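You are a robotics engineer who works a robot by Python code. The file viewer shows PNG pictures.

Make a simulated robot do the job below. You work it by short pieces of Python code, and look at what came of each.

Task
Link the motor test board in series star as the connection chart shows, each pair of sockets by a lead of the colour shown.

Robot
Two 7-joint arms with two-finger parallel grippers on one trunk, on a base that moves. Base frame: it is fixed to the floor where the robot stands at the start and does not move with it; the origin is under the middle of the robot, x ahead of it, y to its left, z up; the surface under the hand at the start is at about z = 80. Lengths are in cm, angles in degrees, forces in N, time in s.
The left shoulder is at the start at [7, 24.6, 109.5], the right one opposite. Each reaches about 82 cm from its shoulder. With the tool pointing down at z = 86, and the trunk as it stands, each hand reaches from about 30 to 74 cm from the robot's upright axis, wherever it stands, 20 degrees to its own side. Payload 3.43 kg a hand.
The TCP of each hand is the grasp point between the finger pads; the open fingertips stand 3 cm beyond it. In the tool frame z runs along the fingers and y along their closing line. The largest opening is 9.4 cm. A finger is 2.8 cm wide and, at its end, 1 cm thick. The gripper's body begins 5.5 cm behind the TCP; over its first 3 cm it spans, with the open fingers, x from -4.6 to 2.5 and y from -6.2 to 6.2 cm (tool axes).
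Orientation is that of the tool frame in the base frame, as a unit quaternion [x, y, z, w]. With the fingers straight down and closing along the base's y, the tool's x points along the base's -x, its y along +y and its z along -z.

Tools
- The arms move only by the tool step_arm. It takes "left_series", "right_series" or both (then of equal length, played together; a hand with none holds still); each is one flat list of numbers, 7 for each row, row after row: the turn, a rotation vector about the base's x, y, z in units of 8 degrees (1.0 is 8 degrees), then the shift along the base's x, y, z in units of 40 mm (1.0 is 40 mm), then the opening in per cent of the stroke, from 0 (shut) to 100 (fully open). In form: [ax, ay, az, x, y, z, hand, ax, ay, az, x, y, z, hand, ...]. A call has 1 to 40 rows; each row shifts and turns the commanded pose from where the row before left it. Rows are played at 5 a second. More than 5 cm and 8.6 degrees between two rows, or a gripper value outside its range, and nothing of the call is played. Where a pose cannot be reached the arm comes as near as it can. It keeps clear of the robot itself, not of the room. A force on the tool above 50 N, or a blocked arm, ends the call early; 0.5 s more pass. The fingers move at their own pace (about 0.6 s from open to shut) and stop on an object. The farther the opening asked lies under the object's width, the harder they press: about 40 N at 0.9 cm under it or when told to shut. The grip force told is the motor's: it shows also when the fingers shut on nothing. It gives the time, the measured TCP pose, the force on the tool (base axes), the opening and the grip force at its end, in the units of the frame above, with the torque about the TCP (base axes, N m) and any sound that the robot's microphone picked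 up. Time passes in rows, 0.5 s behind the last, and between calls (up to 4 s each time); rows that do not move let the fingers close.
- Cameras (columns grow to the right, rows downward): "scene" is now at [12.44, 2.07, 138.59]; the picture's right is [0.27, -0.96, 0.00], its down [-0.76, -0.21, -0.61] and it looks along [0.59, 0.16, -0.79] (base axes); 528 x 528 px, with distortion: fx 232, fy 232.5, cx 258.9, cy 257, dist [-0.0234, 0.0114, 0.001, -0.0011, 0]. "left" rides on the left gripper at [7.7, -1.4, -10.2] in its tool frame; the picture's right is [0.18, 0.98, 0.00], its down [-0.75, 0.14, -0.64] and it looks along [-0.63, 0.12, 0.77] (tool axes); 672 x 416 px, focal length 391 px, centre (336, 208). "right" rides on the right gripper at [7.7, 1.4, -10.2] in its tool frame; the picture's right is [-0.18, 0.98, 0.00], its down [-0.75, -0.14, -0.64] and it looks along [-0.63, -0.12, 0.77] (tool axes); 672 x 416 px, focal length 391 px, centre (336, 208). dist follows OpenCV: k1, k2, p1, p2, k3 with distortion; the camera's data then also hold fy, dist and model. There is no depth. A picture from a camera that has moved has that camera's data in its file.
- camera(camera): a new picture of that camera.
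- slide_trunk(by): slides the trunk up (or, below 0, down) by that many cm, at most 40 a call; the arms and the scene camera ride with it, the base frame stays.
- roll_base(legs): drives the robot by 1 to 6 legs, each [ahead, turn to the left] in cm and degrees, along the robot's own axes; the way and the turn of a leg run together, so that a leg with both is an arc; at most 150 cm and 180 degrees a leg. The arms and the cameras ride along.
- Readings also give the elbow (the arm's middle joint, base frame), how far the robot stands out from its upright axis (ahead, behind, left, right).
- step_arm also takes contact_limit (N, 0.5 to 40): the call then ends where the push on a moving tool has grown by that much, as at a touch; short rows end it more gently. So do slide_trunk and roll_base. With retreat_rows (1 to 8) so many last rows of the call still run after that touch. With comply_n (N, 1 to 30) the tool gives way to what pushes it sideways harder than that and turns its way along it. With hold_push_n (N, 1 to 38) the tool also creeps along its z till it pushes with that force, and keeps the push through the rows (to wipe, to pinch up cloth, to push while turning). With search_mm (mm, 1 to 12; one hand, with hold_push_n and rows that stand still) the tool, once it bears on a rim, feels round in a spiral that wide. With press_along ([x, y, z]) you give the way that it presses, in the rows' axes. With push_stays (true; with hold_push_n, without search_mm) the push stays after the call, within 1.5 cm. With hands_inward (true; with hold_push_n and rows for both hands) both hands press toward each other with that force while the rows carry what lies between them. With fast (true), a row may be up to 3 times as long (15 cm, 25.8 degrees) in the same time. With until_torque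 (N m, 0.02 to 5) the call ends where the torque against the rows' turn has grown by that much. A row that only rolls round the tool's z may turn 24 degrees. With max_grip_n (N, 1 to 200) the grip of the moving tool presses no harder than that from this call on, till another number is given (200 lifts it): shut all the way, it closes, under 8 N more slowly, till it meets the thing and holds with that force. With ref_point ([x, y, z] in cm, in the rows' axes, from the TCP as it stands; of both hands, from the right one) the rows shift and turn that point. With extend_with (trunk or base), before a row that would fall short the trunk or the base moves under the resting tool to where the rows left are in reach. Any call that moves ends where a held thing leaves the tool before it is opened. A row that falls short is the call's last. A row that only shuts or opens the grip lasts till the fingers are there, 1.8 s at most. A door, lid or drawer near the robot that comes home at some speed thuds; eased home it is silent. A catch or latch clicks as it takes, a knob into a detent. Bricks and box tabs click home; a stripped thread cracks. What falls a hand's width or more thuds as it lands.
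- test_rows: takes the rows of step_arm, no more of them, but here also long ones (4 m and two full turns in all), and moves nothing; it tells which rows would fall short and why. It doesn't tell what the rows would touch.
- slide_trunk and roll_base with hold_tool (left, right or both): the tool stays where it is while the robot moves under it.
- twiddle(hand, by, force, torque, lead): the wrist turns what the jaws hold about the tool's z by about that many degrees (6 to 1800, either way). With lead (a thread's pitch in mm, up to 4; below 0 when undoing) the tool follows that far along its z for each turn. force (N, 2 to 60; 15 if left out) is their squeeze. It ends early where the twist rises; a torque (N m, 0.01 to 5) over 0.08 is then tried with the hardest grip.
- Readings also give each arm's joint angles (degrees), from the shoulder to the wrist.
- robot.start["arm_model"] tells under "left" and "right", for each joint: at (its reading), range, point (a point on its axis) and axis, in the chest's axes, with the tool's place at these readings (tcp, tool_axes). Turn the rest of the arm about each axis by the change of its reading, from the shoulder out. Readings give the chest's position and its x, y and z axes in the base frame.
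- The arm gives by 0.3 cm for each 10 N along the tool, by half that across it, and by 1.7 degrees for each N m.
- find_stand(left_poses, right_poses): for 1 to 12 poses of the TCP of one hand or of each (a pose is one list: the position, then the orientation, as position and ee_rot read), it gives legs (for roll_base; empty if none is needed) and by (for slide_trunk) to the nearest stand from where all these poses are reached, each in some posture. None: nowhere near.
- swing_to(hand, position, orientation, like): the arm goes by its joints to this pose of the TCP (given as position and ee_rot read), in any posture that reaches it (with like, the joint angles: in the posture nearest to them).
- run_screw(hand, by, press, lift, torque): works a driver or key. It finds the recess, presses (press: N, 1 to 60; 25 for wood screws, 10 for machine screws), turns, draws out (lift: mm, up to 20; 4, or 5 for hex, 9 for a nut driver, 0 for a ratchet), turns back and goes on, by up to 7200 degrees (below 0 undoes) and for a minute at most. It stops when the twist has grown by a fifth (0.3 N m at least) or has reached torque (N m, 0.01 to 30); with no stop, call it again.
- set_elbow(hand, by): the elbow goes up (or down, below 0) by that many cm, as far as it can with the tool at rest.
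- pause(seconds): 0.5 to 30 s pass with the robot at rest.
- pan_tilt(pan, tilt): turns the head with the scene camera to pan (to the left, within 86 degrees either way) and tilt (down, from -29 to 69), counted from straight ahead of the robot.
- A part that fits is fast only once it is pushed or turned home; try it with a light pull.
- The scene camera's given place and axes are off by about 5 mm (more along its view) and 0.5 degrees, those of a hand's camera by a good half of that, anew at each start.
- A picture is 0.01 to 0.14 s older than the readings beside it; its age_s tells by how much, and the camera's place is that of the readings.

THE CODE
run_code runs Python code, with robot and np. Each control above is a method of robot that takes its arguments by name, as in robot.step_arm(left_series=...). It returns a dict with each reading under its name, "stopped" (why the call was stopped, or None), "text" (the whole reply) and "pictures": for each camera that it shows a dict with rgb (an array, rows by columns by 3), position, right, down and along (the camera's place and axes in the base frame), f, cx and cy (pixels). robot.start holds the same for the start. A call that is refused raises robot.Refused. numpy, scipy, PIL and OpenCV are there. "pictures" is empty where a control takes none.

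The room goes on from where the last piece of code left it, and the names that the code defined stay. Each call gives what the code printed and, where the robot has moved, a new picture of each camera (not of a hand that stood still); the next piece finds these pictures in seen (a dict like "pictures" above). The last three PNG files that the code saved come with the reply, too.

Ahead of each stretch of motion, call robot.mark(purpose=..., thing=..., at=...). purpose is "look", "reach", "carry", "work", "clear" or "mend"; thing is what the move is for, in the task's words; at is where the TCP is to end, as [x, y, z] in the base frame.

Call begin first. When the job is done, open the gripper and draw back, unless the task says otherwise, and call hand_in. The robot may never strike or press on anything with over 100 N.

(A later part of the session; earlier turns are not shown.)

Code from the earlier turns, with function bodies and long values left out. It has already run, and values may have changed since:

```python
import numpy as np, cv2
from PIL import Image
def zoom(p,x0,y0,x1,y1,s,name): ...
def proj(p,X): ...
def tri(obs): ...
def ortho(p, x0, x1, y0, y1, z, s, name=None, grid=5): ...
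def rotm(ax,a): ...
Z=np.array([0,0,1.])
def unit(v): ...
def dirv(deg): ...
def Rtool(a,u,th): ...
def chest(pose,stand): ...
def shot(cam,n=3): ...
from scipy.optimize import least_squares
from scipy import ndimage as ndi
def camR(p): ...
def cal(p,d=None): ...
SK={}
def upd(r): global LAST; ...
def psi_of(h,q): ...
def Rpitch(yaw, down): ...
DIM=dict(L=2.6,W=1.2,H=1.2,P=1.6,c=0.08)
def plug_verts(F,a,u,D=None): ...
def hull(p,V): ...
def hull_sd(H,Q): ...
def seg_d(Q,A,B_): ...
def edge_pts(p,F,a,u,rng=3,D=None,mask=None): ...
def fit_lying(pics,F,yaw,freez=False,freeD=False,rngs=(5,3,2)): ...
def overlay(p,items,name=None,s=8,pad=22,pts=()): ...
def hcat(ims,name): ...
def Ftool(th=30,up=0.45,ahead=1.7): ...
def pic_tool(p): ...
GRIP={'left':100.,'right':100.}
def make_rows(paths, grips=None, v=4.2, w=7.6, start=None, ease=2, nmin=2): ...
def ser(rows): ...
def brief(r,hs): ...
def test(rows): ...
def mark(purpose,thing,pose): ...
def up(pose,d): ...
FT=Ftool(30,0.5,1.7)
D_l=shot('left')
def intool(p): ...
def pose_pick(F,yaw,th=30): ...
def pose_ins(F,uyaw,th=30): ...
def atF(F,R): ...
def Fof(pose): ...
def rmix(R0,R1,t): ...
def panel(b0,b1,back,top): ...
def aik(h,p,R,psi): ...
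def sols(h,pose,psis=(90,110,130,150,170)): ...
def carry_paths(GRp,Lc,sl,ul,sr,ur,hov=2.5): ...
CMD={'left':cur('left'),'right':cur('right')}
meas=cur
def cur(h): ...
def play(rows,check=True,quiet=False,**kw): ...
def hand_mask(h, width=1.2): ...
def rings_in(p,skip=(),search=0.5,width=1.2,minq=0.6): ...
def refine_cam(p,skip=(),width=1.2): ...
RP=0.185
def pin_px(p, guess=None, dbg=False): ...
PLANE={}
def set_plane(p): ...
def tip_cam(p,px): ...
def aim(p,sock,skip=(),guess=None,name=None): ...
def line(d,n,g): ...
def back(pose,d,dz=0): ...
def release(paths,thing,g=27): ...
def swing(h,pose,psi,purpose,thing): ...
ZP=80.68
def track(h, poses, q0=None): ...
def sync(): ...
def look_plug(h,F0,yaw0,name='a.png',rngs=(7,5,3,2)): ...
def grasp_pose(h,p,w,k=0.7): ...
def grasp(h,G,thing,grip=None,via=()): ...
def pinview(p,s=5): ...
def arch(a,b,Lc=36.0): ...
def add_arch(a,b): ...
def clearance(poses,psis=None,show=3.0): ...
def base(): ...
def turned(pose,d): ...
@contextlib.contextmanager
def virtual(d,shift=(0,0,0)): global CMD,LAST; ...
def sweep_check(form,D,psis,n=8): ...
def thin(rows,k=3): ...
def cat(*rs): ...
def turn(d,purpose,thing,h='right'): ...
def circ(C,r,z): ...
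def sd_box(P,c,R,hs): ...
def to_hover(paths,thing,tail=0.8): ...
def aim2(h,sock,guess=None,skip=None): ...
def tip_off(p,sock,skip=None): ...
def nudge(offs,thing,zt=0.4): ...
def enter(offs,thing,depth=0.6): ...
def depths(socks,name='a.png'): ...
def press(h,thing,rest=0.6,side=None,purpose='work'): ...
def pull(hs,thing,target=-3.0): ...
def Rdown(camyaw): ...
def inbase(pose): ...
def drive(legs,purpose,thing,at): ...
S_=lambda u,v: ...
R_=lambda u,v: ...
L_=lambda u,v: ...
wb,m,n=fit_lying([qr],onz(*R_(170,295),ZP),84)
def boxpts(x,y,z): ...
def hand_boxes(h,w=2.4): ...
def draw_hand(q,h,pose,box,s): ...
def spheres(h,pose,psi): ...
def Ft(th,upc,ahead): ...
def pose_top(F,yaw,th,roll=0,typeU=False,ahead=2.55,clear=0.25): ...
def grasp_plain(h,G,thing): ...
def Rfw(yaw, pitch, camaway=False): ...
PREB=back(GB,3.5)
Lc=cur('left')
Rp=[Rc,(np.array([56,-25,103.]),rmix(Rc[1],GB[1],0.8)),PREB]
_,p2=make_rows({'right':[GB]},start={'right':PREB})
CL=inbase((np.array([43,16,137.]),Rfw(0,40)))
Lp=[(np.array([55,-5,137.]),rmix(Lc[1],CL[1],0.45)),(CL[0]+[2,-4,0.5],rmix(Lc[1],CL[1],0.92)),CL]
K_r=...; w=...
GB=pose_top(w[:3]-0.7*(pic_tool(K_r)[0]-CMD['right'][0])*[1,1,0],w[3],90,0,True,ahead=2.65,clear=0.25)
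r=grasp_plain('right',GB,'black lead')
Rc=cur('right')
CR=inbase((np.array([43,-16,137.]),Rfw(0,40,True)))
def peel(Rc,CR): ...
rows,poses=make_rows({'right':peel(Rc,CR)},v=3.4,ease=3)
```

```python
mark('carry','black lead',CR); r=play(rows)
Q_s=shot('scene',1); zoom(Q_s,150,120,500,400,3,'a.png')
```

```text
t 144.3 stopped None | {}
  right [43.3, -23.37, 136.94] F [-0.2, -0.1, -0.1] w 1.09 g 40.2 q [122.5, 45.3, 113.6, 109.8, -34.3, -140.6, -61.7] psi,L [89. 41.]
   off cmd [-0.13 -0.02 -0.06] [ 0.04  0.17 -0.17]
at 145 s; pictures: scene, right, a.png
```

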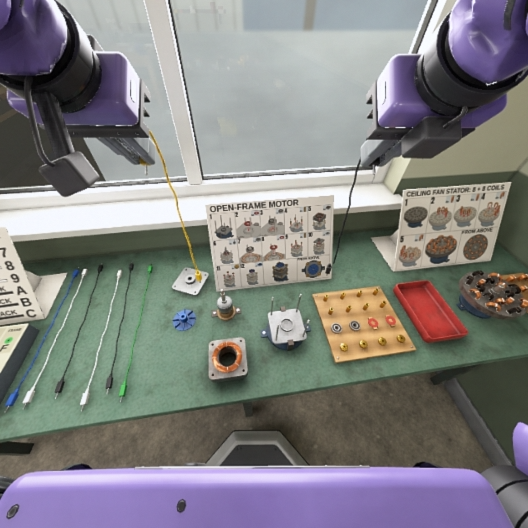

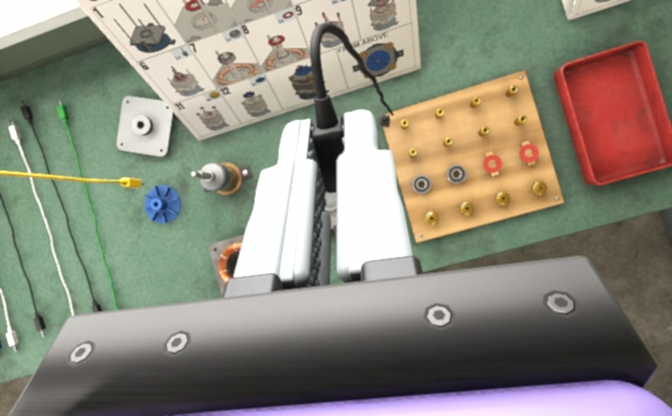

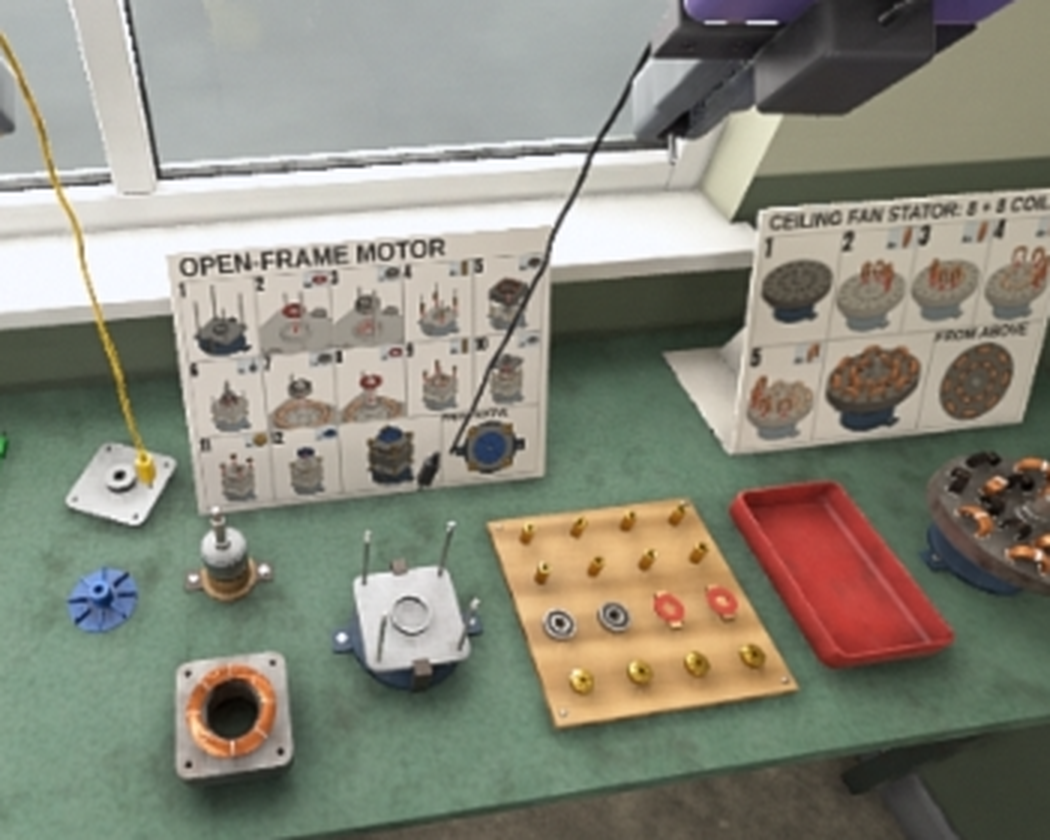

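```python
print(tri([(cal(Q_s),198.3,275.5),(cal(seen['right']|{'cam':'right'}),130,182)]))
def okpose(h,pose,st,psis=(95,120)):
    p,R=chest(pose,st); sg=1 if h=='left' else -1; L=np.linalg.norm(p-19*R[:,2]-[7,24.62*sg,0])
    if not 29<L<60.3: return False
    for psi in psis:
        if not any(q[5]<-15 and q[1]>-19 and q[1]<85 and q[5]>-150 and abs(q[6])<160 and abs(q[4])<158 for q,E in aik(h,p,R,psi)): return False
    return True
OPS={}
for nm,(yn,xn,yf,xf) in dict(yellow=(42.5,42,40.5,85),blue=(52,48,54,88),w1=(53.6,44,50,87.5),b1=(46.7,44.5,45,88),w2=(39.4,40,36.5,83.6),b2=(34,42.4,32.7,86),g=(30.3,39.6,25.5,83),b3=(25,40,21,83)).items():
    OPS['pick '+nm]=(pose_pick([xn,yn,ZP],176),pose_pick([xf,yf,ZP],-3))
for a,ua,b,ub in (('2',155,'L2',-72),('3',140,'L3',-72),('7',140,'4',-85),('8',150,'5',-70),('10',160,'A',-70),('11',165,'B',-70),('12',170,'C',-70),('E',170,'F',-90)):
    OPS['ins '+a+'-'+b]=(pose_ins(SK[a],ua),pose_ins(SK[b],ub))
for bx,by,dz in ((13,43,10),(13,49,10),(13,55,10),(10,49,10),(13,49,5)):
    print((bx,by,dz),end=' ')
    for k,(a,b) in OPS.items():
        hs=[hd for hd in range(-40,61,5) if okpose('left',a,(bx,by,hd,dz)) and okpose('right',b,(bx,by,hd,dz))]
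        print(k.split()[1]+':'+('%d..%d'%(min(hs),max(hs)) if hs else '-'),end='  ')
    print()
```

```text
(array([ 57.646782  ,   5.45971606, 100.80001285]), [array([0.1, 0.1]), array([-0.3, -0.1])])
(13, 43, 10) yellow:-5..5  blue:-  w1:10..15  b1:5..5  w2:-10..5  b2:-  g:-  b3:-  2-L2:40..60  3-L3:35..60  7-4:20..55  8-5:20..60  10-A:15..60  11-B:25..60  12-C:25..55  E-F:5..55  
(13, 49, 10) yellow:-10..-10  blue:-  w1:5..10  b1:0..0  w2:-  b2:-  g:-  b3:-  2-L2:30..60  3-L3:20..60  7-4:20..55  8-5:20..50  10-A:20..55  11-B:25..60  12-C:20..55  E-F:0..40  
(13, 55, 10) yellow:-  blue:-  w1:0..0  b1:-  w2:-  b2:-  g:-  b3:-  2-L2:20..60  3-L3:10..60  7-4:15..50  8-5:15..45  10-A:20..50  11-B:20..45  12-C:15..40  E-F:-5..35  
(10, 49, 10) yellow:-  blue:-  w1:-  b1:-  w2:-  b2:-  g:-  b3:-  2-L2:35..60  3-L3:25..60  7-4:15..55  8-5:15..50  10-A:15..55  11-B:15..55  12-C:15..50  E-F:-10..40  
(13, 49, 5) yellow:-15..0  blue:5..5  w1:0..15  b1:-5..5  w2:-20..0  b2:-20..-10  g:-25..-15  b3:-25..-25  2-L2:25..60  3-L3:20..60  7-4:20..55  8-5:20..50  10-A:25..55  11-B:30..50  12-C:30..45  E-F:0..40
at 145 s; pictures: none, as the robot has not moved
```

```python
b=base(); tgt=np.array([14,48.]); d=b[:2]-tgt; hd=np.degrees(np.arctan2(d[1],d[0]))
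drive([[0,float(hd-b[2])],[-float(np.linalg.norm(d)),0],[0,float(-16-hd)]],'carry','yellow lead and black lead',[59.7,51.5,137])
R_s=shot('scene',1)
```

```text
drive None 155.5 [ 12.53  50.41 -13.9 ]
at 156 s; pictures: scene, right, left
```

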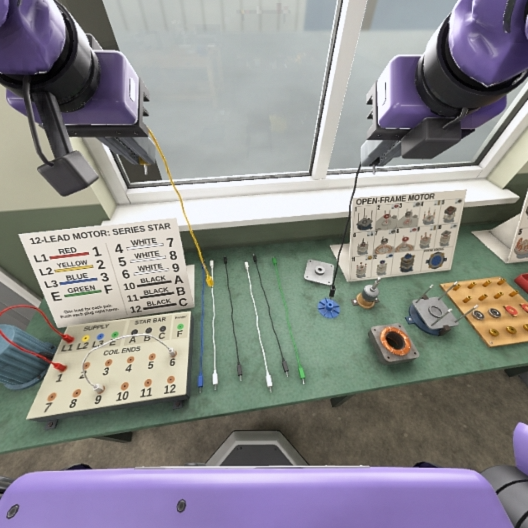

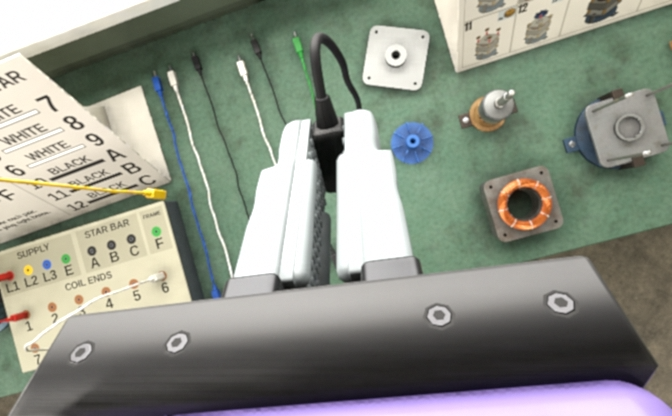

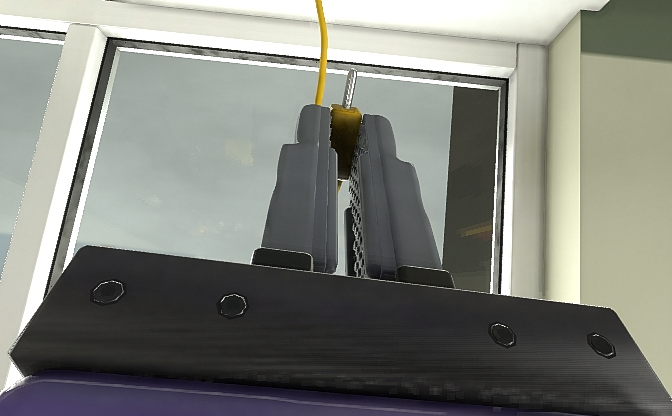

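```python
def trunk(by,purpose,thing):
    mark(purpose,thing,up(cur('left'),[0,0,by])); r=upd(robot.slide_trunk(by=by))
    for h in CMD: CMD[h]=up(CMD[h],[0,0,by])
    print('trunk',r['stopped'],r['chest position'])
SL=(np.array([76,40.8,122.]),Rfw(-3,40)); SR=(np.array([75,21.3,122.]),Rfw(-5,40,True))
EL=pose_top([41.3,42.8,ZP],177,75,0,clear=0.36); ER=pose_top([40.8,24.6,ZP],175,90,0,True,ahead=2.65,clear=0.34)
def lay(S0,E):
    return [(S0[0]+(E[0]-S0[0])*[0.1,0.1,0.2],rmix(S0[1],E[1],0.12)),(S0[0]+(E[0]-S0[0])*[0.45,0.45,0.58],rmix(S0[1],E[1],0.5)),(E[0]+[4.5,-0.3,3.5],rmix(S0[1],E[1],0.93)),up(E,[0.6,0,0.7]),E]
with virtual(0,(0,0,-6)):
    r1,p1=make_rows({'left':[SL],'right':[SR]},v=2.6,ease=3); r2,p2=make_rows({'left':lay(SL,EL),'right':lay(SR,ER)},start={'left':SL,'right':SR},v=3)
    print(len(r1['left']),len(r2['left'])); clearance(p1); clearance(p2)
    for h in p1:
        for (q_,e) in track(h,p1[h]+p2[h])[::8]: print(h,q_.round(0),round(e,2),np.round(psi_of(h,q_)))
print(test(thin(cat(r1,r2),2)))
```

```text
13 19
clear {'arms': (8.1, 13, 'wrist', 'wrist')} plug gap max 31.9
  arches {}
clear {'arms': (7.7, 16, 'body', 'body')} plug gap max 19.6
  arches {}
left [ 163.   44.   67.  109.  -36. -101.   91.] 0.0 [123.  41.]
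left [146.  24.  64.  90. -50. -90.  92.] 0.0 [129.  49.]
left [135.  13.  61.  76. -54. -85.  93.] 0.0 [131.  53.]
left [127.  17.  58. 102. -48. -77. 105.] 0.0 [129.  44.]
left [109.  14.  55. 113. -47. -63. 109.] 0.0 [122.  39.]
right [ 122.   46.  114.  110.  -35. -140.  -62.] 0.0 [88. 41.]
right [  97.   31.  125.   90.  -70. -128.  -91.] 0.0 [67. 48.]
right [  89.   24.  127.   77.  -86. -116. -109.] 0.0 [60. 52.]
right [  69.   44.  119.  112.  -74. -119.  -90.] 0.0 [70. 40.]
right [  51.   59.  110.  132.  -78. -112.  -83.] 0.0 [75. 31.]
every row is in reach
at 160 s; pictures: scene
```

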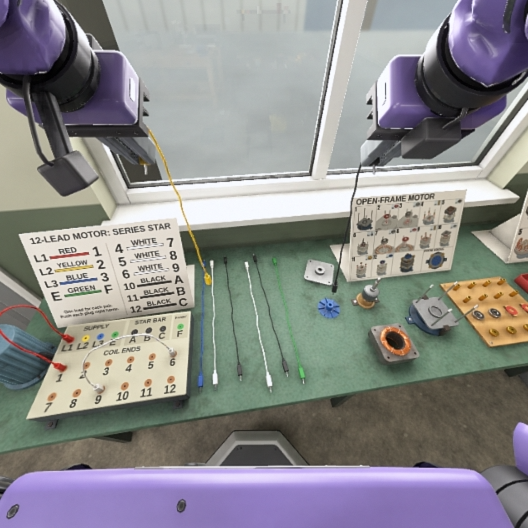

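```python
trunk(-6,'carry','yellow lead and black lead')
r1,p1=make_rows({'left':[SL],'right':[SR]},v=2.6,ease=3)
mark('carry','yellow lead and black lead',SL); r=play(r1)
ims=[]
for i in range(4):
    p=shot('scene',1); ims.append(cv2.resize(p['rgb'][235:300,200:320],None,fx=4,fy=4,interpolation=cv2.INTER_CUBIC))
Image.fromarray(np.vstack([np.hstack(ims[:2]),np.hstack(ims[2:])])).save('a.png')
```

```text
trunk None [12.82, 50.03, 113.6]
t 165.5 stopped None | {}
  left [75.96, 40.78, 121.98] F [0.3, -0.4, -0.5] w 1.06 g 39.6 q [132.5, 13.0, 67.1, 71.4, -57.3, -90.4, 92.3] psi,L [125.  54.]
  right [74.97, 21.31, 122.16] F [0.2, -0.8, 0.0] w 1.08 g 39.9 q [96.0, 22.3, 122.5, 70.4, -84.1, -111.5, -112.6] psi,L [65. 54.]
   off cmd [-0.04 -0.02 -0.02] [-0.07 -0.39 -0.19]
   off cmd [-0.03  0.01  0.16] [ 0.19  0.33 -0.18]
at 166 s; pictures: scene, right, left, a.png
```

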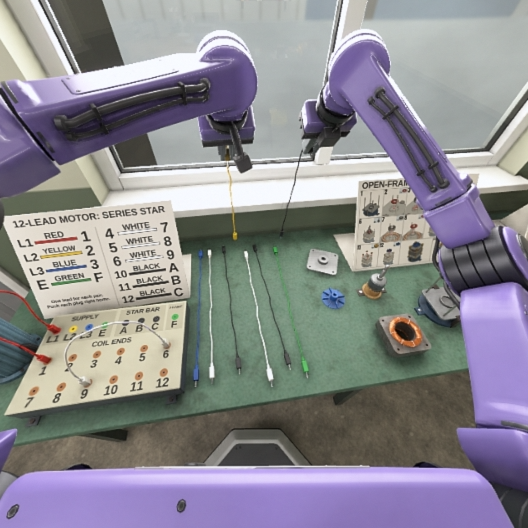

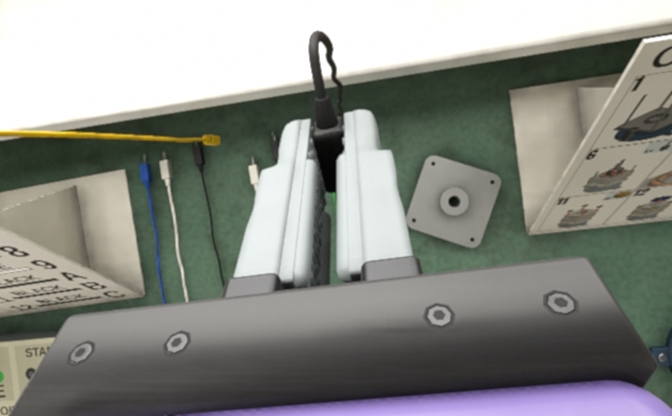

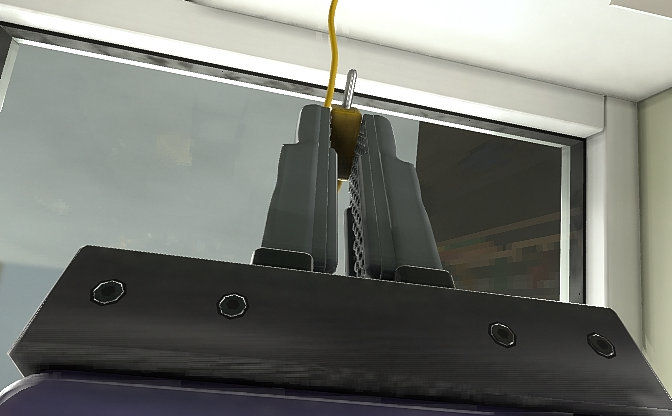

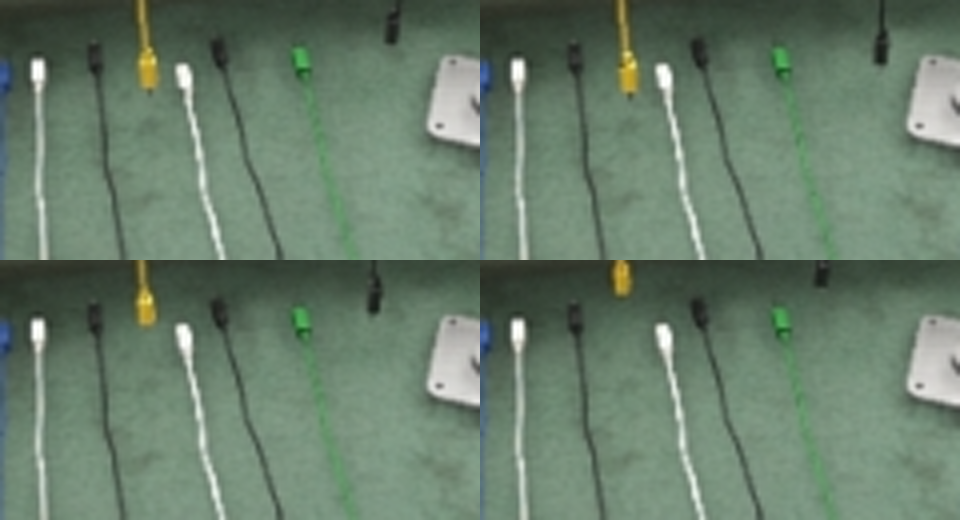

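```python
r2,p2=make_rows({'left':lay(SL,EL),'right':lay(SR,ER)},v=2.8,ease=3)
mark('carry','yellow lead and black lead',EL); r=play(r2)
T_s=shot('scene',4); zoom(T_s,170,220,350,400,5,'a.png')
```

```text
t 171.9 stopped None | {}
  left [43.24, 42.68, 83.73] F [0.1, 0.4, 0.4] w 1.06 g 40.0 q [104.5, 15.4, 57.4, 113.7, -52.5, -65.1, 112.7] psi,L [117.  39.]
  right [41.88, 24.4, 83.45] F [0.7, -0.4, 0.1] w 1.08 g 39.7 q [55.1, 60.9, 102.5, 133.2, -80.7, -106.7, -84.1] psi,L [79. 31.]
   off cmd [-0.08 -0.01  0.04] [-0.28 -0.05  0.03]
   off cmd [-0.22 -0.09  0.03] [-0.   -0.    0.07]
at 172 s; pictures: scene, right, left, a.png
```

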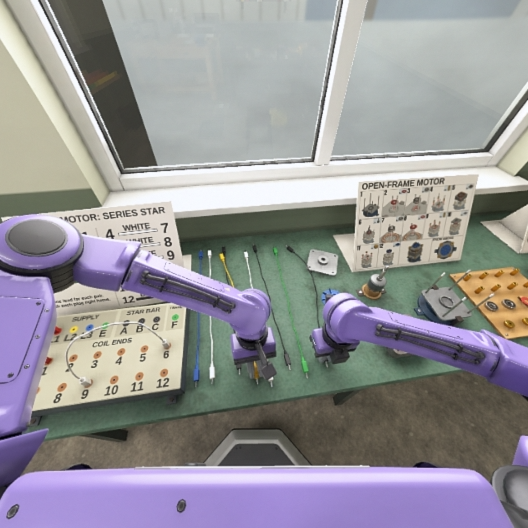

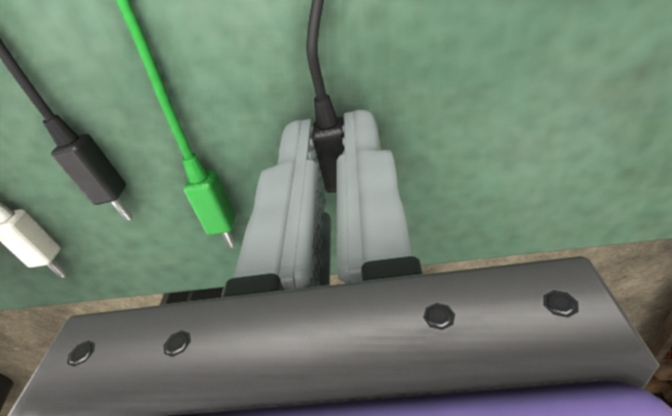

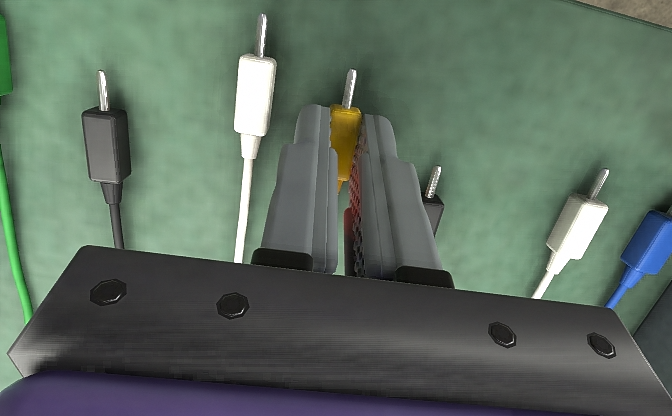

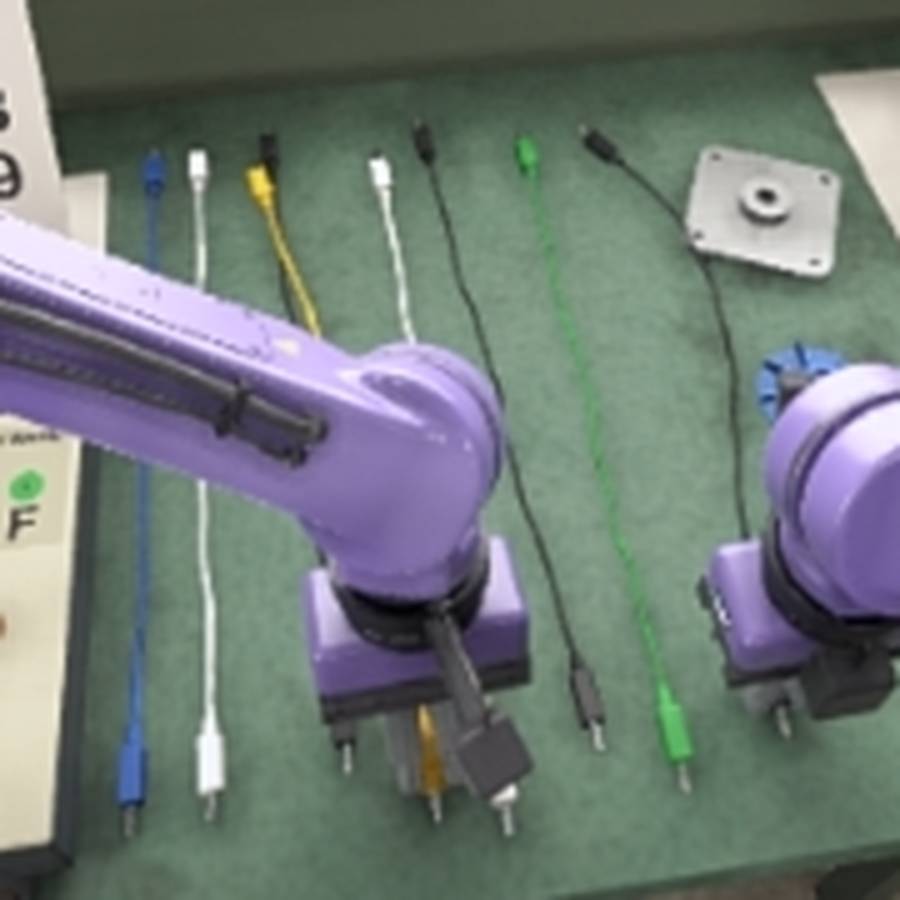

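```python
ortho(cal(T_s),55,95,8,62,80.6,22,'a.png',5);
```

```text
at 172 s; pictures: a.png
```

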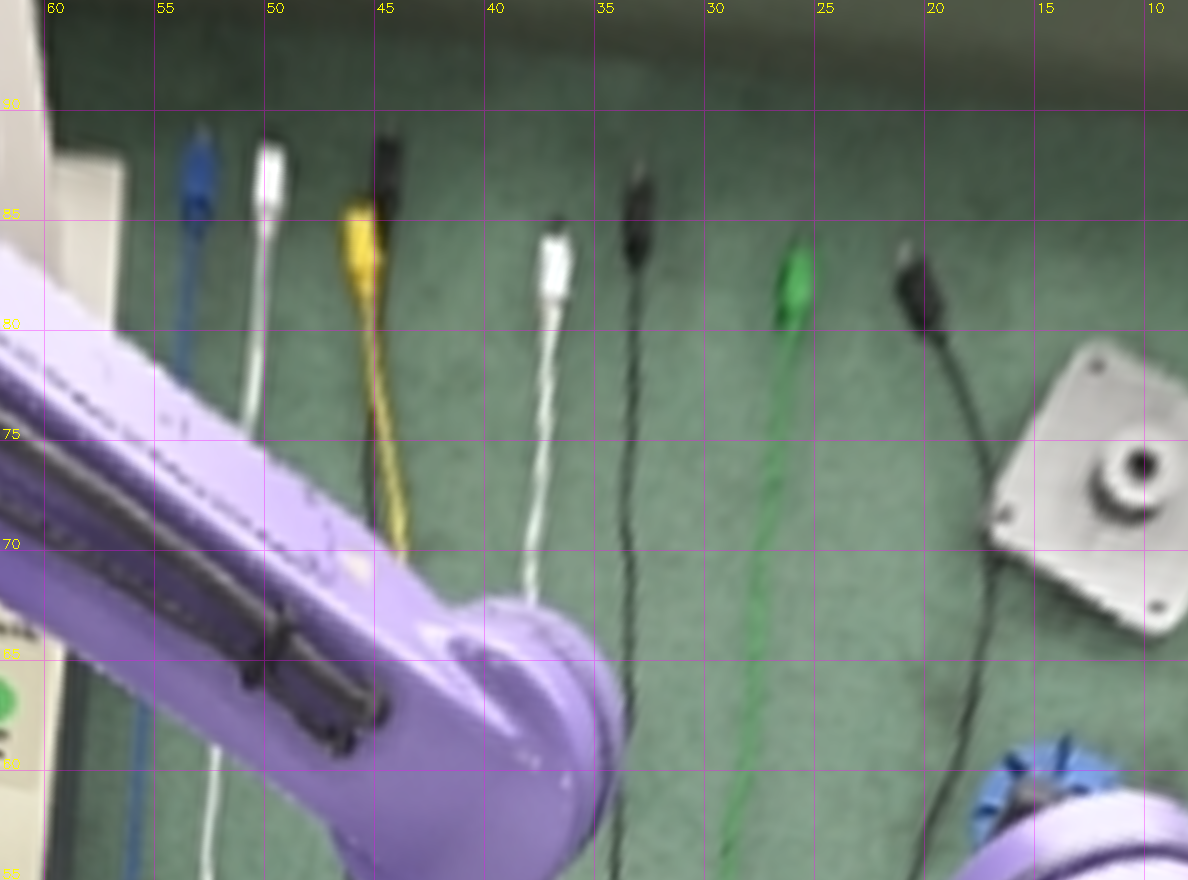

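```python
Lc=cur('left'); Rc=cur('right'); F0=np.array([41.3,42.8,ZP])
G=pose_pick(F0,177); PRE=up(G,[0.1,0,1.2])
RW=atF([67,26,97],Rpitch(0,42))
paths={'left':[up(Lc,[0,0,0.9]),up(atF(F0,rmix(Lc[1],G[1],0.5)),[0,0,1.6]),PRE],'right':[up(Rc,[0,0,3]),(Rc[0]+[7,0,11],rmix(Rc[1],RW[1],0.4)),RW]}
rows,poses=make_rows(paths); print(test(rows)); clearance(poses)
print([round(min((P[0]+P[1]@[x,0,3])[2] for x in(-1.4,1.4)),2) for P in poses['left']])
r=release(paths,'yellow lead and black lead',g=26)
K_l,w=look_plug('left',F0,177)
```

```text
every row is in reach
clear {'arms': (7.7, 0, 'body', 'body')} plug gap max 34.1
  arches {}
[np.float64(80.43), np.float64(80.9), np.float64(81.7), np.float64(82.26), np.float64(82.46), np.float64(82.44), np.float64(82.23), np.float64(82.0), np.float64(81.73), np.float64(81.48), np.float64(81.34)]
t 174.9 stopped None | {}
  left [45.12, 42.6, 84.24] F [-0.4, -0.8, -0.7] w 2.49 g 0.1 q [84.7, 15.7, 63.6, 81.8, -1.1, -102.2, 91.8] psi,L [107.  51.]
  right [63.93, 25.86, 99.93] F [0.4, 0.0, 0.0] w 2.49 g 0.1 q [64.4, 46.7, 115.3, 120.7, -114.5, -89.7, -98.5] psi,L [72. 36.]
   off cmd [ 0.1  -0.01  0.19] [-0.17 -0.09  0.19]
   off cmd [ 0.02 -0.14  0.05] [-0.05  0.2   0.1 ]
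left plug [ 41.74  42.58  80.68 179.35] fit 0.38 120 moved [ 0.44 -0.22] cam-cmd [-0.   -0.    0.28] read-cmd [ 0.1  -0.01  0.19]
at 175 s; pictures: scene, right, left, a.png
```

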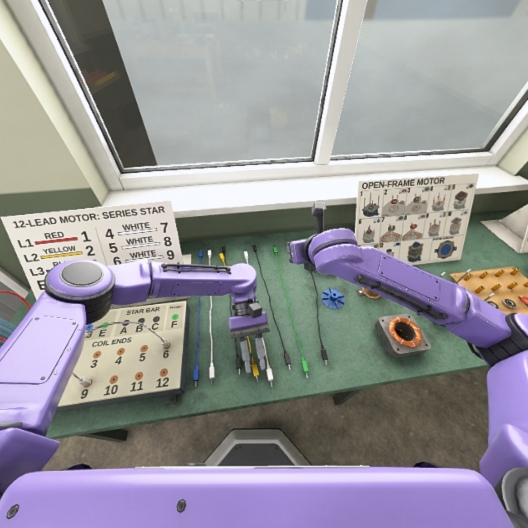

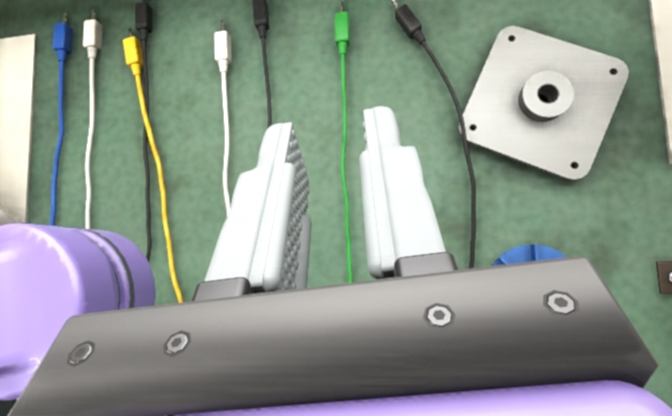

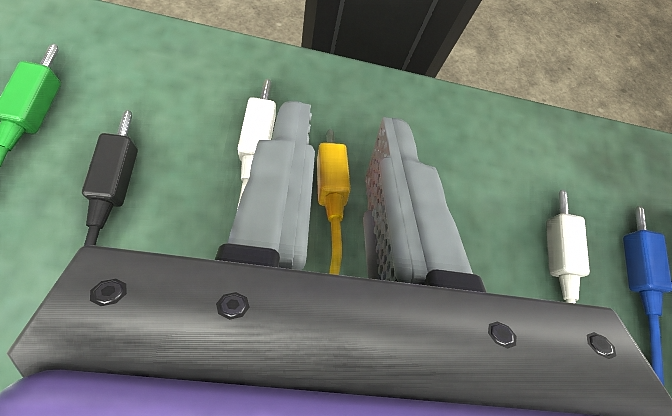

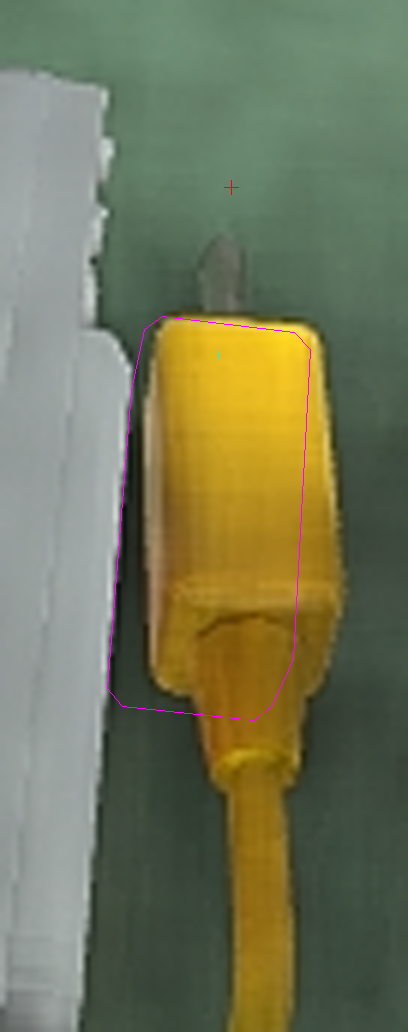

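```python
def frame(yaw,pitch,roll):
    a=dirv(yaw)*np.cos(np.radians(pitch))-Z*np.sin(np.radians(pitch)); u=unit(Z-a*(a@Z)); u=rotm(a,np.radians(roll))@u; return a,u
def rest_z(a,u):
    V=plug_verts(np.zeros(3),a,u); return (ZP-0.59)-min(V[:,2].min(),(a*(DIM['P']-RP))[2]-RP)
def fit6(q,v0,kp=(),rngs=(5,3,2),mask=None,rest=True):
    v=np.array(v0,float)   # x,y,z,yaw,pitch,roll ; kp: (distance along axis from F, pixel, sigma)
    def model(v):
        a,u=frame(*v[3:]); return v[:3],a,u
    for rg in rngs:
        E=edge_pts(q,*model(v),rg,mask=mask)
        def res(v):
            F,a,u=model(v); o=[hull_sd(hull(q,plug_verts(F,a,u)),E)[0]]
            for l,px,sg in kp: o.append((proj(q,F+a*l)[0]-px)/sg)
            if rest: o.append([(F[2]-rest_z(a,u))/0.01])
            return np.concatenate(o)
        f=least_squares(res,v,loss='soft_l1',f_scale=0.5); v=f.x
    return v,np.median(np.abs(f.fun))
q=cal(K_l); zoom(K_l,305,115,365,245,9,'b.png')
c=np.concatenate([proj(q,[w[:3]+dirv(w[3])*DIM['P'],w[:3]-dirv(w[3])*(DIM['L']+1.2)])]); x0,y0=np.maximum(c.min(0)-30,0).astype(int); print(x0,y0)
PP=lambda u,v:np.array([x0+u/6-.5,y0+v/6-.5])
for p0 in (12,22):
    v6,m=fit6(q,[41.5,42.6,80.75,186,p0,0],kp=[(DIM['P']-RP,PP(222,259),0.25),(-DIM['L']-1.2,PP(256,775),0.5)]); print(v6.round(2),round(m,2))
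a,u=frame(*v6[3:]); overlay(q,[(v6[:3],a,u)],'a.png',s=7,pad=30,pts=[v6[:3]-a*3.8])
U_s=shot('scene',5); zoom(U_s,225,290,345,400,8,'c.png')
```

```text
293 90
[ 41.86  42.65  80.68 182.63  19.27  -1.14] 0.11
[ 41.85  42.64  80.72 182.43  20.94  -1.8 ] 0.14
at 175 s; pictures: b.png, a.png, c.png
```

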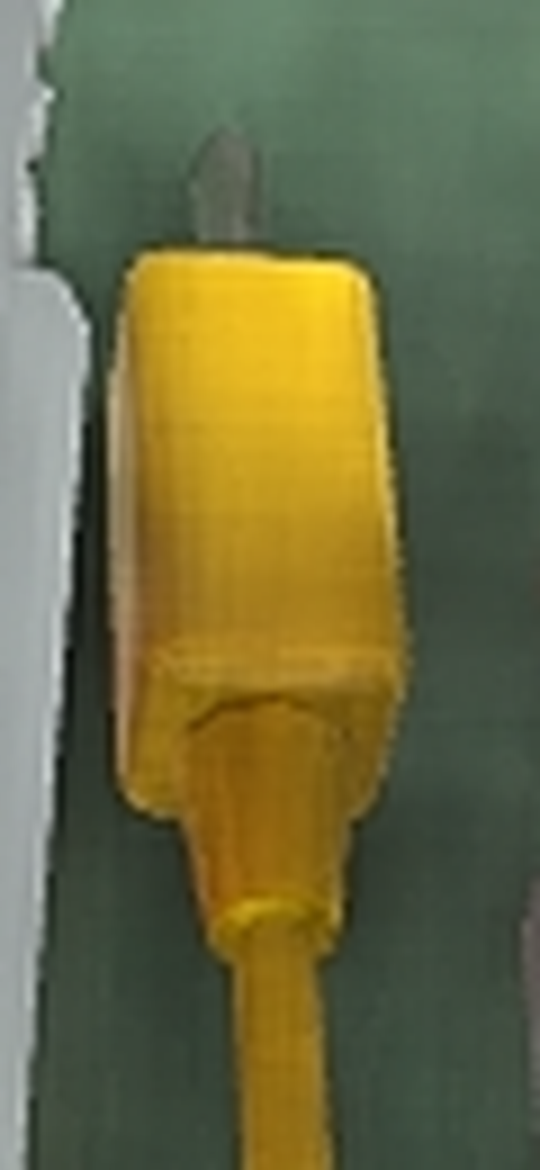

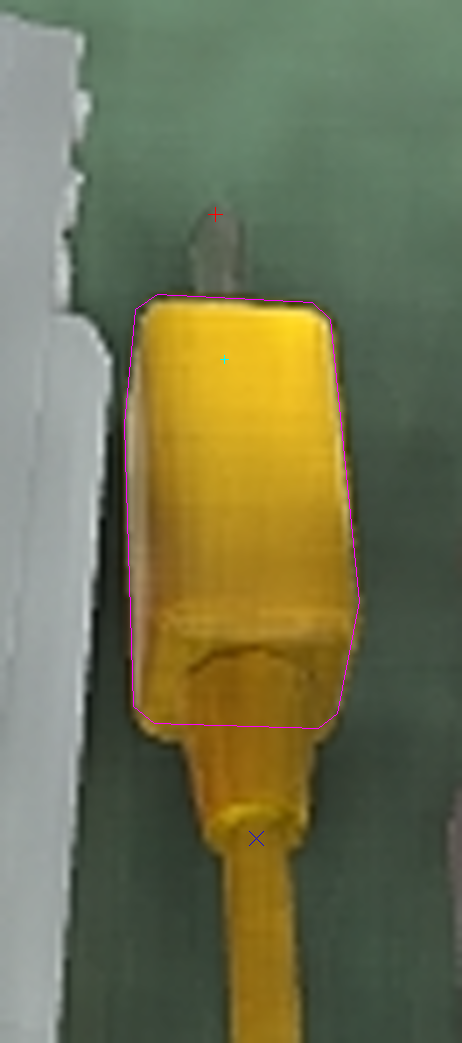

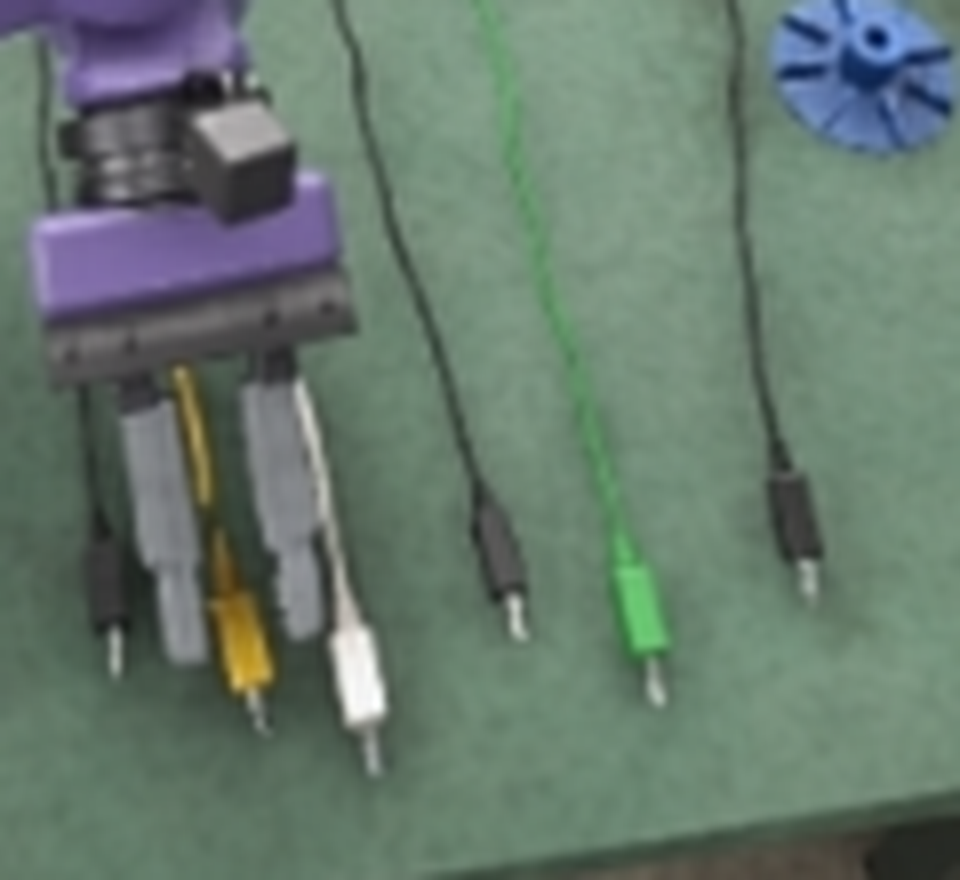

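```python
def pose6(v,roll=True):
    a,u=frame(v[3],v[4],v[5] if roll else 0); R=Rtool(a,u,30); return v[:3]-R@FT,R
def pin_px_at(p,q,F,a):
    k=proj(q,[F+a*0.6,F+a*(DIM['P']-RP)]); d=unit(k[1]-k[0]); rr=RP*q['f']/((F+a*1.2-q['position'])@q['along'])
    im=cv2.GaussianBlur(p['rgb'].astype(np.float32),(0,0),0.7); nn=np.array([-d[1],d[0]]); P=[];N=[]
    for t in np.radians(np.arange(-80,81,16)): w=d*np.cos(t)+nn*np.sin(t); P.append(w*rr*.97); N.append(w)
    for s in np.arange(1,7,1.5):
        for sg in (1,-1): P.append(-d*s+sg*nn*rr); N.append(sg*nn)
    P=np.array(P);N=np.array(N); G=np.array([[x,y] for x in np.arange(-5,5.1,0.25) for y in np.arange(-7,7.1,0.25)])+k[1]
    A=G[:,None]+P[None]+N[None]*1.2; B_=G[:,None]+P[None]-N[None]*1.2
    g=np.stack([ndi.map_coordinates(im[...,j],[A[...,1],A[...,0]],order=1)-ndi.map_coordinates(im[...,j],[B_[...,1],B_[...,0]],order=1) for j in range(3)],-1)
    return G[np.sqrt(np.linalg.norm(g,axis=-1)).mean(1).argmax()]
v6=np.array([41.85,42.64,80.72,182.5,21,0]); G=pose6(v6); PRE=(G[0]+frame(*v6[3:])[1]*1.0,G[1])
rows,_=make_rows({'left':[PRE]},ease=1); mark('reach','yellow lead, near plug',PRE); r=play(rows)
K_l=shot('left'); q=cal(K_l); a,u=frame(*v6[3:]); px=pin_px_at(K_l,q,v6[:3],a)
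v7,m=fit6(q,v6,kp=[(DIM['P']-RP,px,0.3)],rngs=(7,5,3,2)); print(v7.round(2),m,px)
a,u=frame(*v7[3:]); overlay(q,[(v7[:3],a,u)],'a.png',s=7,pad=30,pts=[v7[:3]-a*3.8]); print((pic_tool(K_l)[0]-CMD['left'][0]).round(2))
```

```text
t 176.2 stopped None | {}
  left [44.1, 42.68, 85.05] F [0.3, -0.1, 0.1] w 2.49 g 0.0 q [95.5, 21.0, 61.6, 101.2, -24.6, -78.1, 98.1] psi,L [110.  44.]
   off cmd [ 0.01 -0.06  0.07] [-0.17  0.04  0.11]
[ 42.04  42.7   80.93 180.93  32.04  -3.46] 0.20597651864794045 [338.48006281 119.40918563]
[0.02 0.02 0.08]
at 176 s; pictures: scene, left, a.png
```

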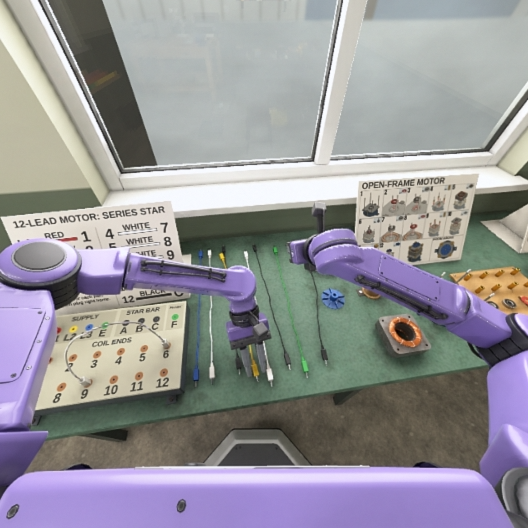

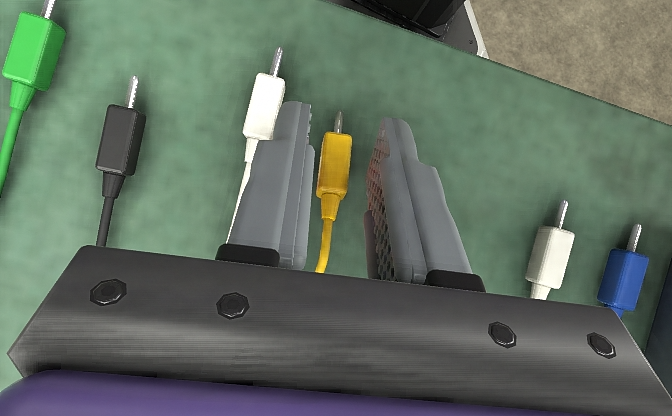

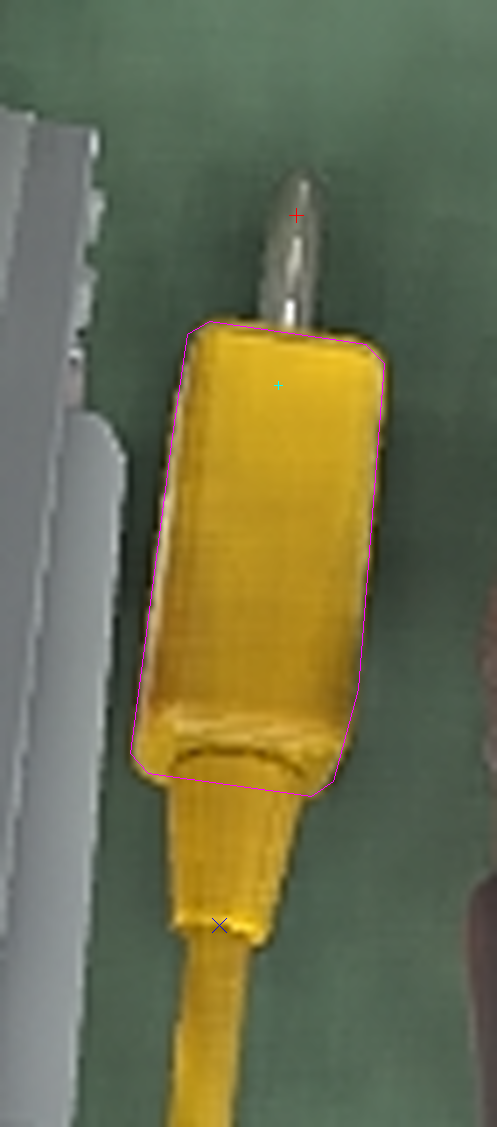

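```python
a,u=frame(*v7[3:]); c=proj(q,[v7[:3]+a*DIM['P'],v7[:3]-a*(DIM['L']+1.2)]); x0,y0=np.maximum(c.min(0)-30,0).astype(int)
PP=lambda u,v:np.array([x0+u/7-.5,y0+v/7-.5])
# calibrate on the flat white plug of the first lead
qd=cal(D_l); wd,m,n=fit_lying([qd],np.array([44.92,26.69,ZP]),174); Image.fromarray(overlay(qd,[(wd[:3],dirv(wd[3]),Z)],s=7,pad=30,pts=[wd[:3]-dirv(wd[3])*3.8,wd[:3]+dirv(wd[3])*(DIM['P']-RP)])).save('b.png')
for kp in ([(DIM['P']-RP,PP(298,199),0.2)],[(DIM['P']-RP,PP(298,199),0.2),(-3.8,PP(221,925),0.4)]):
    v8,m=fit6(q,v6,kp=kp,rngs=(7,5,3,2)); print(v8.round(2),m)
a,u=frame(*v8[3:]); hcat([overlay(q,[(v8[:3],a,u)],s=7,pad=30,pts=[v8[:3]-a*3.8]),overlay(cal(U_s),[(v8[:3],a,u)],s=22,pad=8,pts=[v8[:3]-a*3.8])],'a.png')
```

```text
[ 41.91  42.71  80.7  182.38  20.28  -0.43] 0.14421269071406406
[ 41.9   42.71  80.72 182.37  20.9   -0.55] 0.15236074640631636
at 176 s; pictures: b.png, a.png
```

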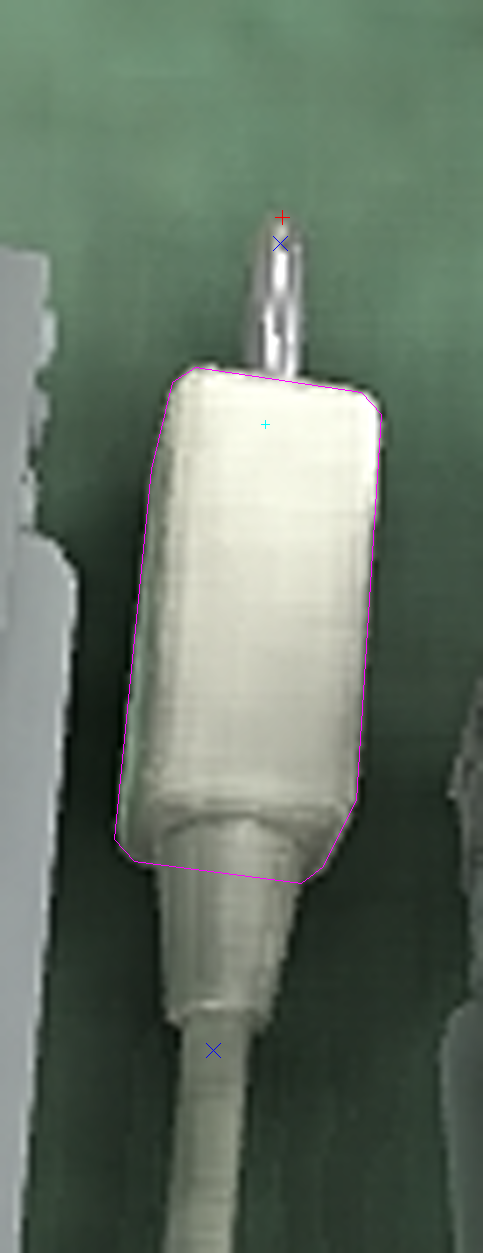

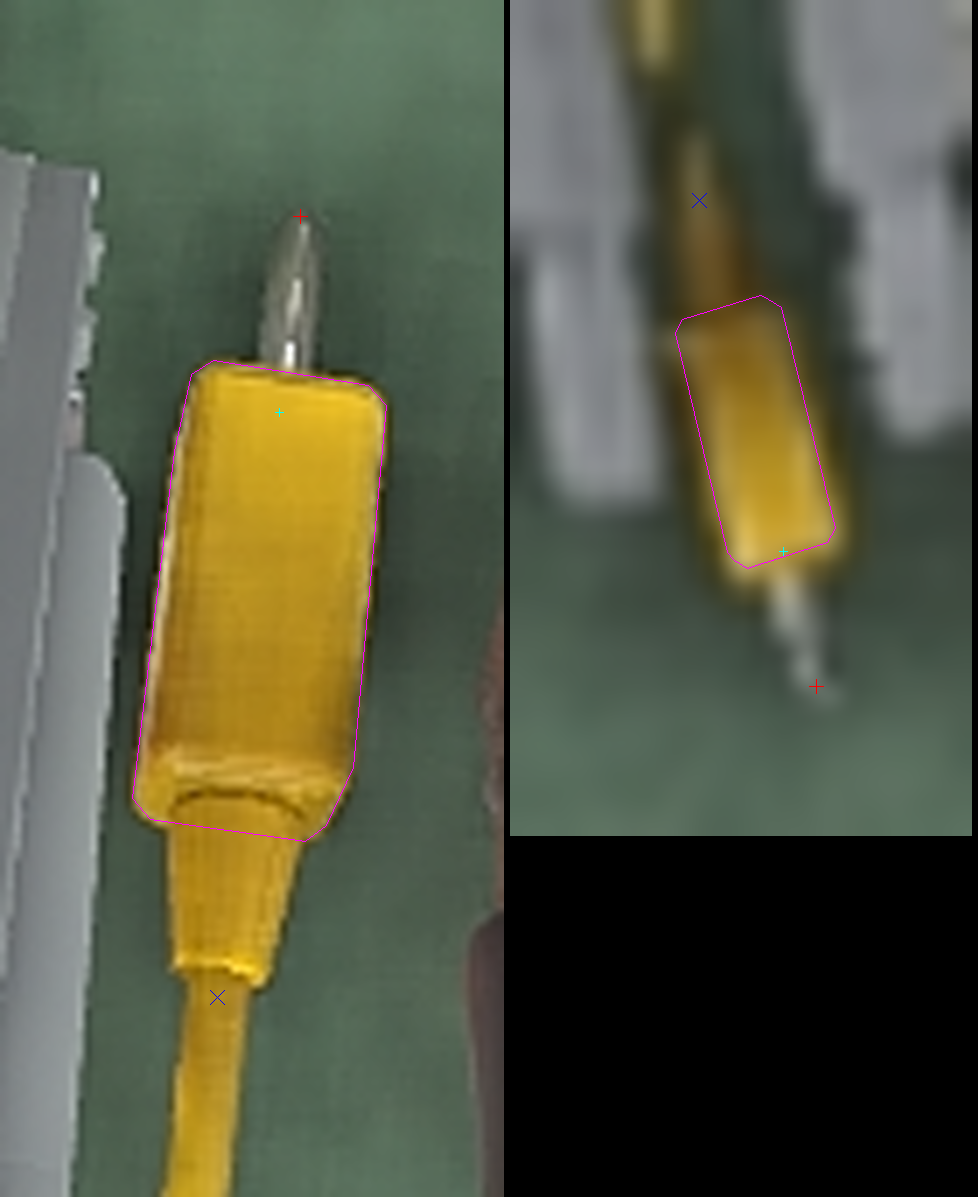

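```python
def grasp6(h,v,thing):
    G=pose6(v,False); a,u=frame(v[3],v[4],0); g=GRIP[h]
    rows,_=make_rows({h:[(G[0]+u*0.4,G[1])]},v=2,ease=1)
    R_=np.vstack([rows[h],[np.r_[0,0,0,-u*.25/4,g],np.r_[0,0,0,-u*.15/4,g],[0,0,0,0,0,0,g],[0,0,0,0,0,0,0]]])
    mark('reach',thing,G); r=play({h:R_}); p=shot(h); q=cal(p)
    pos=np.mean([CMD[h][0],meas(h)[0],pic_tool(p)[0]],0); cp_=q['position']+pos-pic_tool(p)[0]
    PLANE[h]=(camR(q).T@u,(v[:3]-cp_)@u); print('   u offsets',[(round(float((x-G[0])@u),2)) for x in (CMD[h][0],meas(h)[0],pic_tool(p)[0])]); return p
v8=np.array([41.88,42.69,80.71,182.4,20.5,0]); E_l=grasp6('left',v8,'yellow lead, near plug'); hcat([pinview(E_l,7)],'a.png')
Lc=cur('left'); F0=Fof(Lc); D=16
RinsL=pose_ins(SK['2'],150)[1]
A1=atF(F0+[-0.5,0.5,2.5],Lc[1]); A2=atF([37.5,48,89],rmix(Lc[1],RinsL,0.1))
r1,p1=make_rows({'left':[A1,A2]}); print(test(r1)); clearance(p1); print('after turn',Fof(turned(A2,D)).round(1))
sweep_check({'left':A2,'right':cur('right')},D,{'left':110,'right':72})
```

```text
t 177.7 stopped None | {}
  left [44.57, 42.67, 84.13] F [1.2, 0.5, 0.0] w 1.07 g 39.9 q [94.2, 20.4, 61.1, 99.2, -24.2, -78.5, 96.7] psi,L [110.  45.]
   off cmd [ 0.06 -0.13  0.12] [0.02 0.12 0.03]
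   u offsets [0.0, 0.09, 0.09]
every row is in reach
clear {'arms': (7.1, 1, 'wrist', 'body')} plug gap max 37.7
  arches {}
after turn [37.2 55.  89. ]
sweep {}
at 178 s; pictures: scene, left, a.png
```

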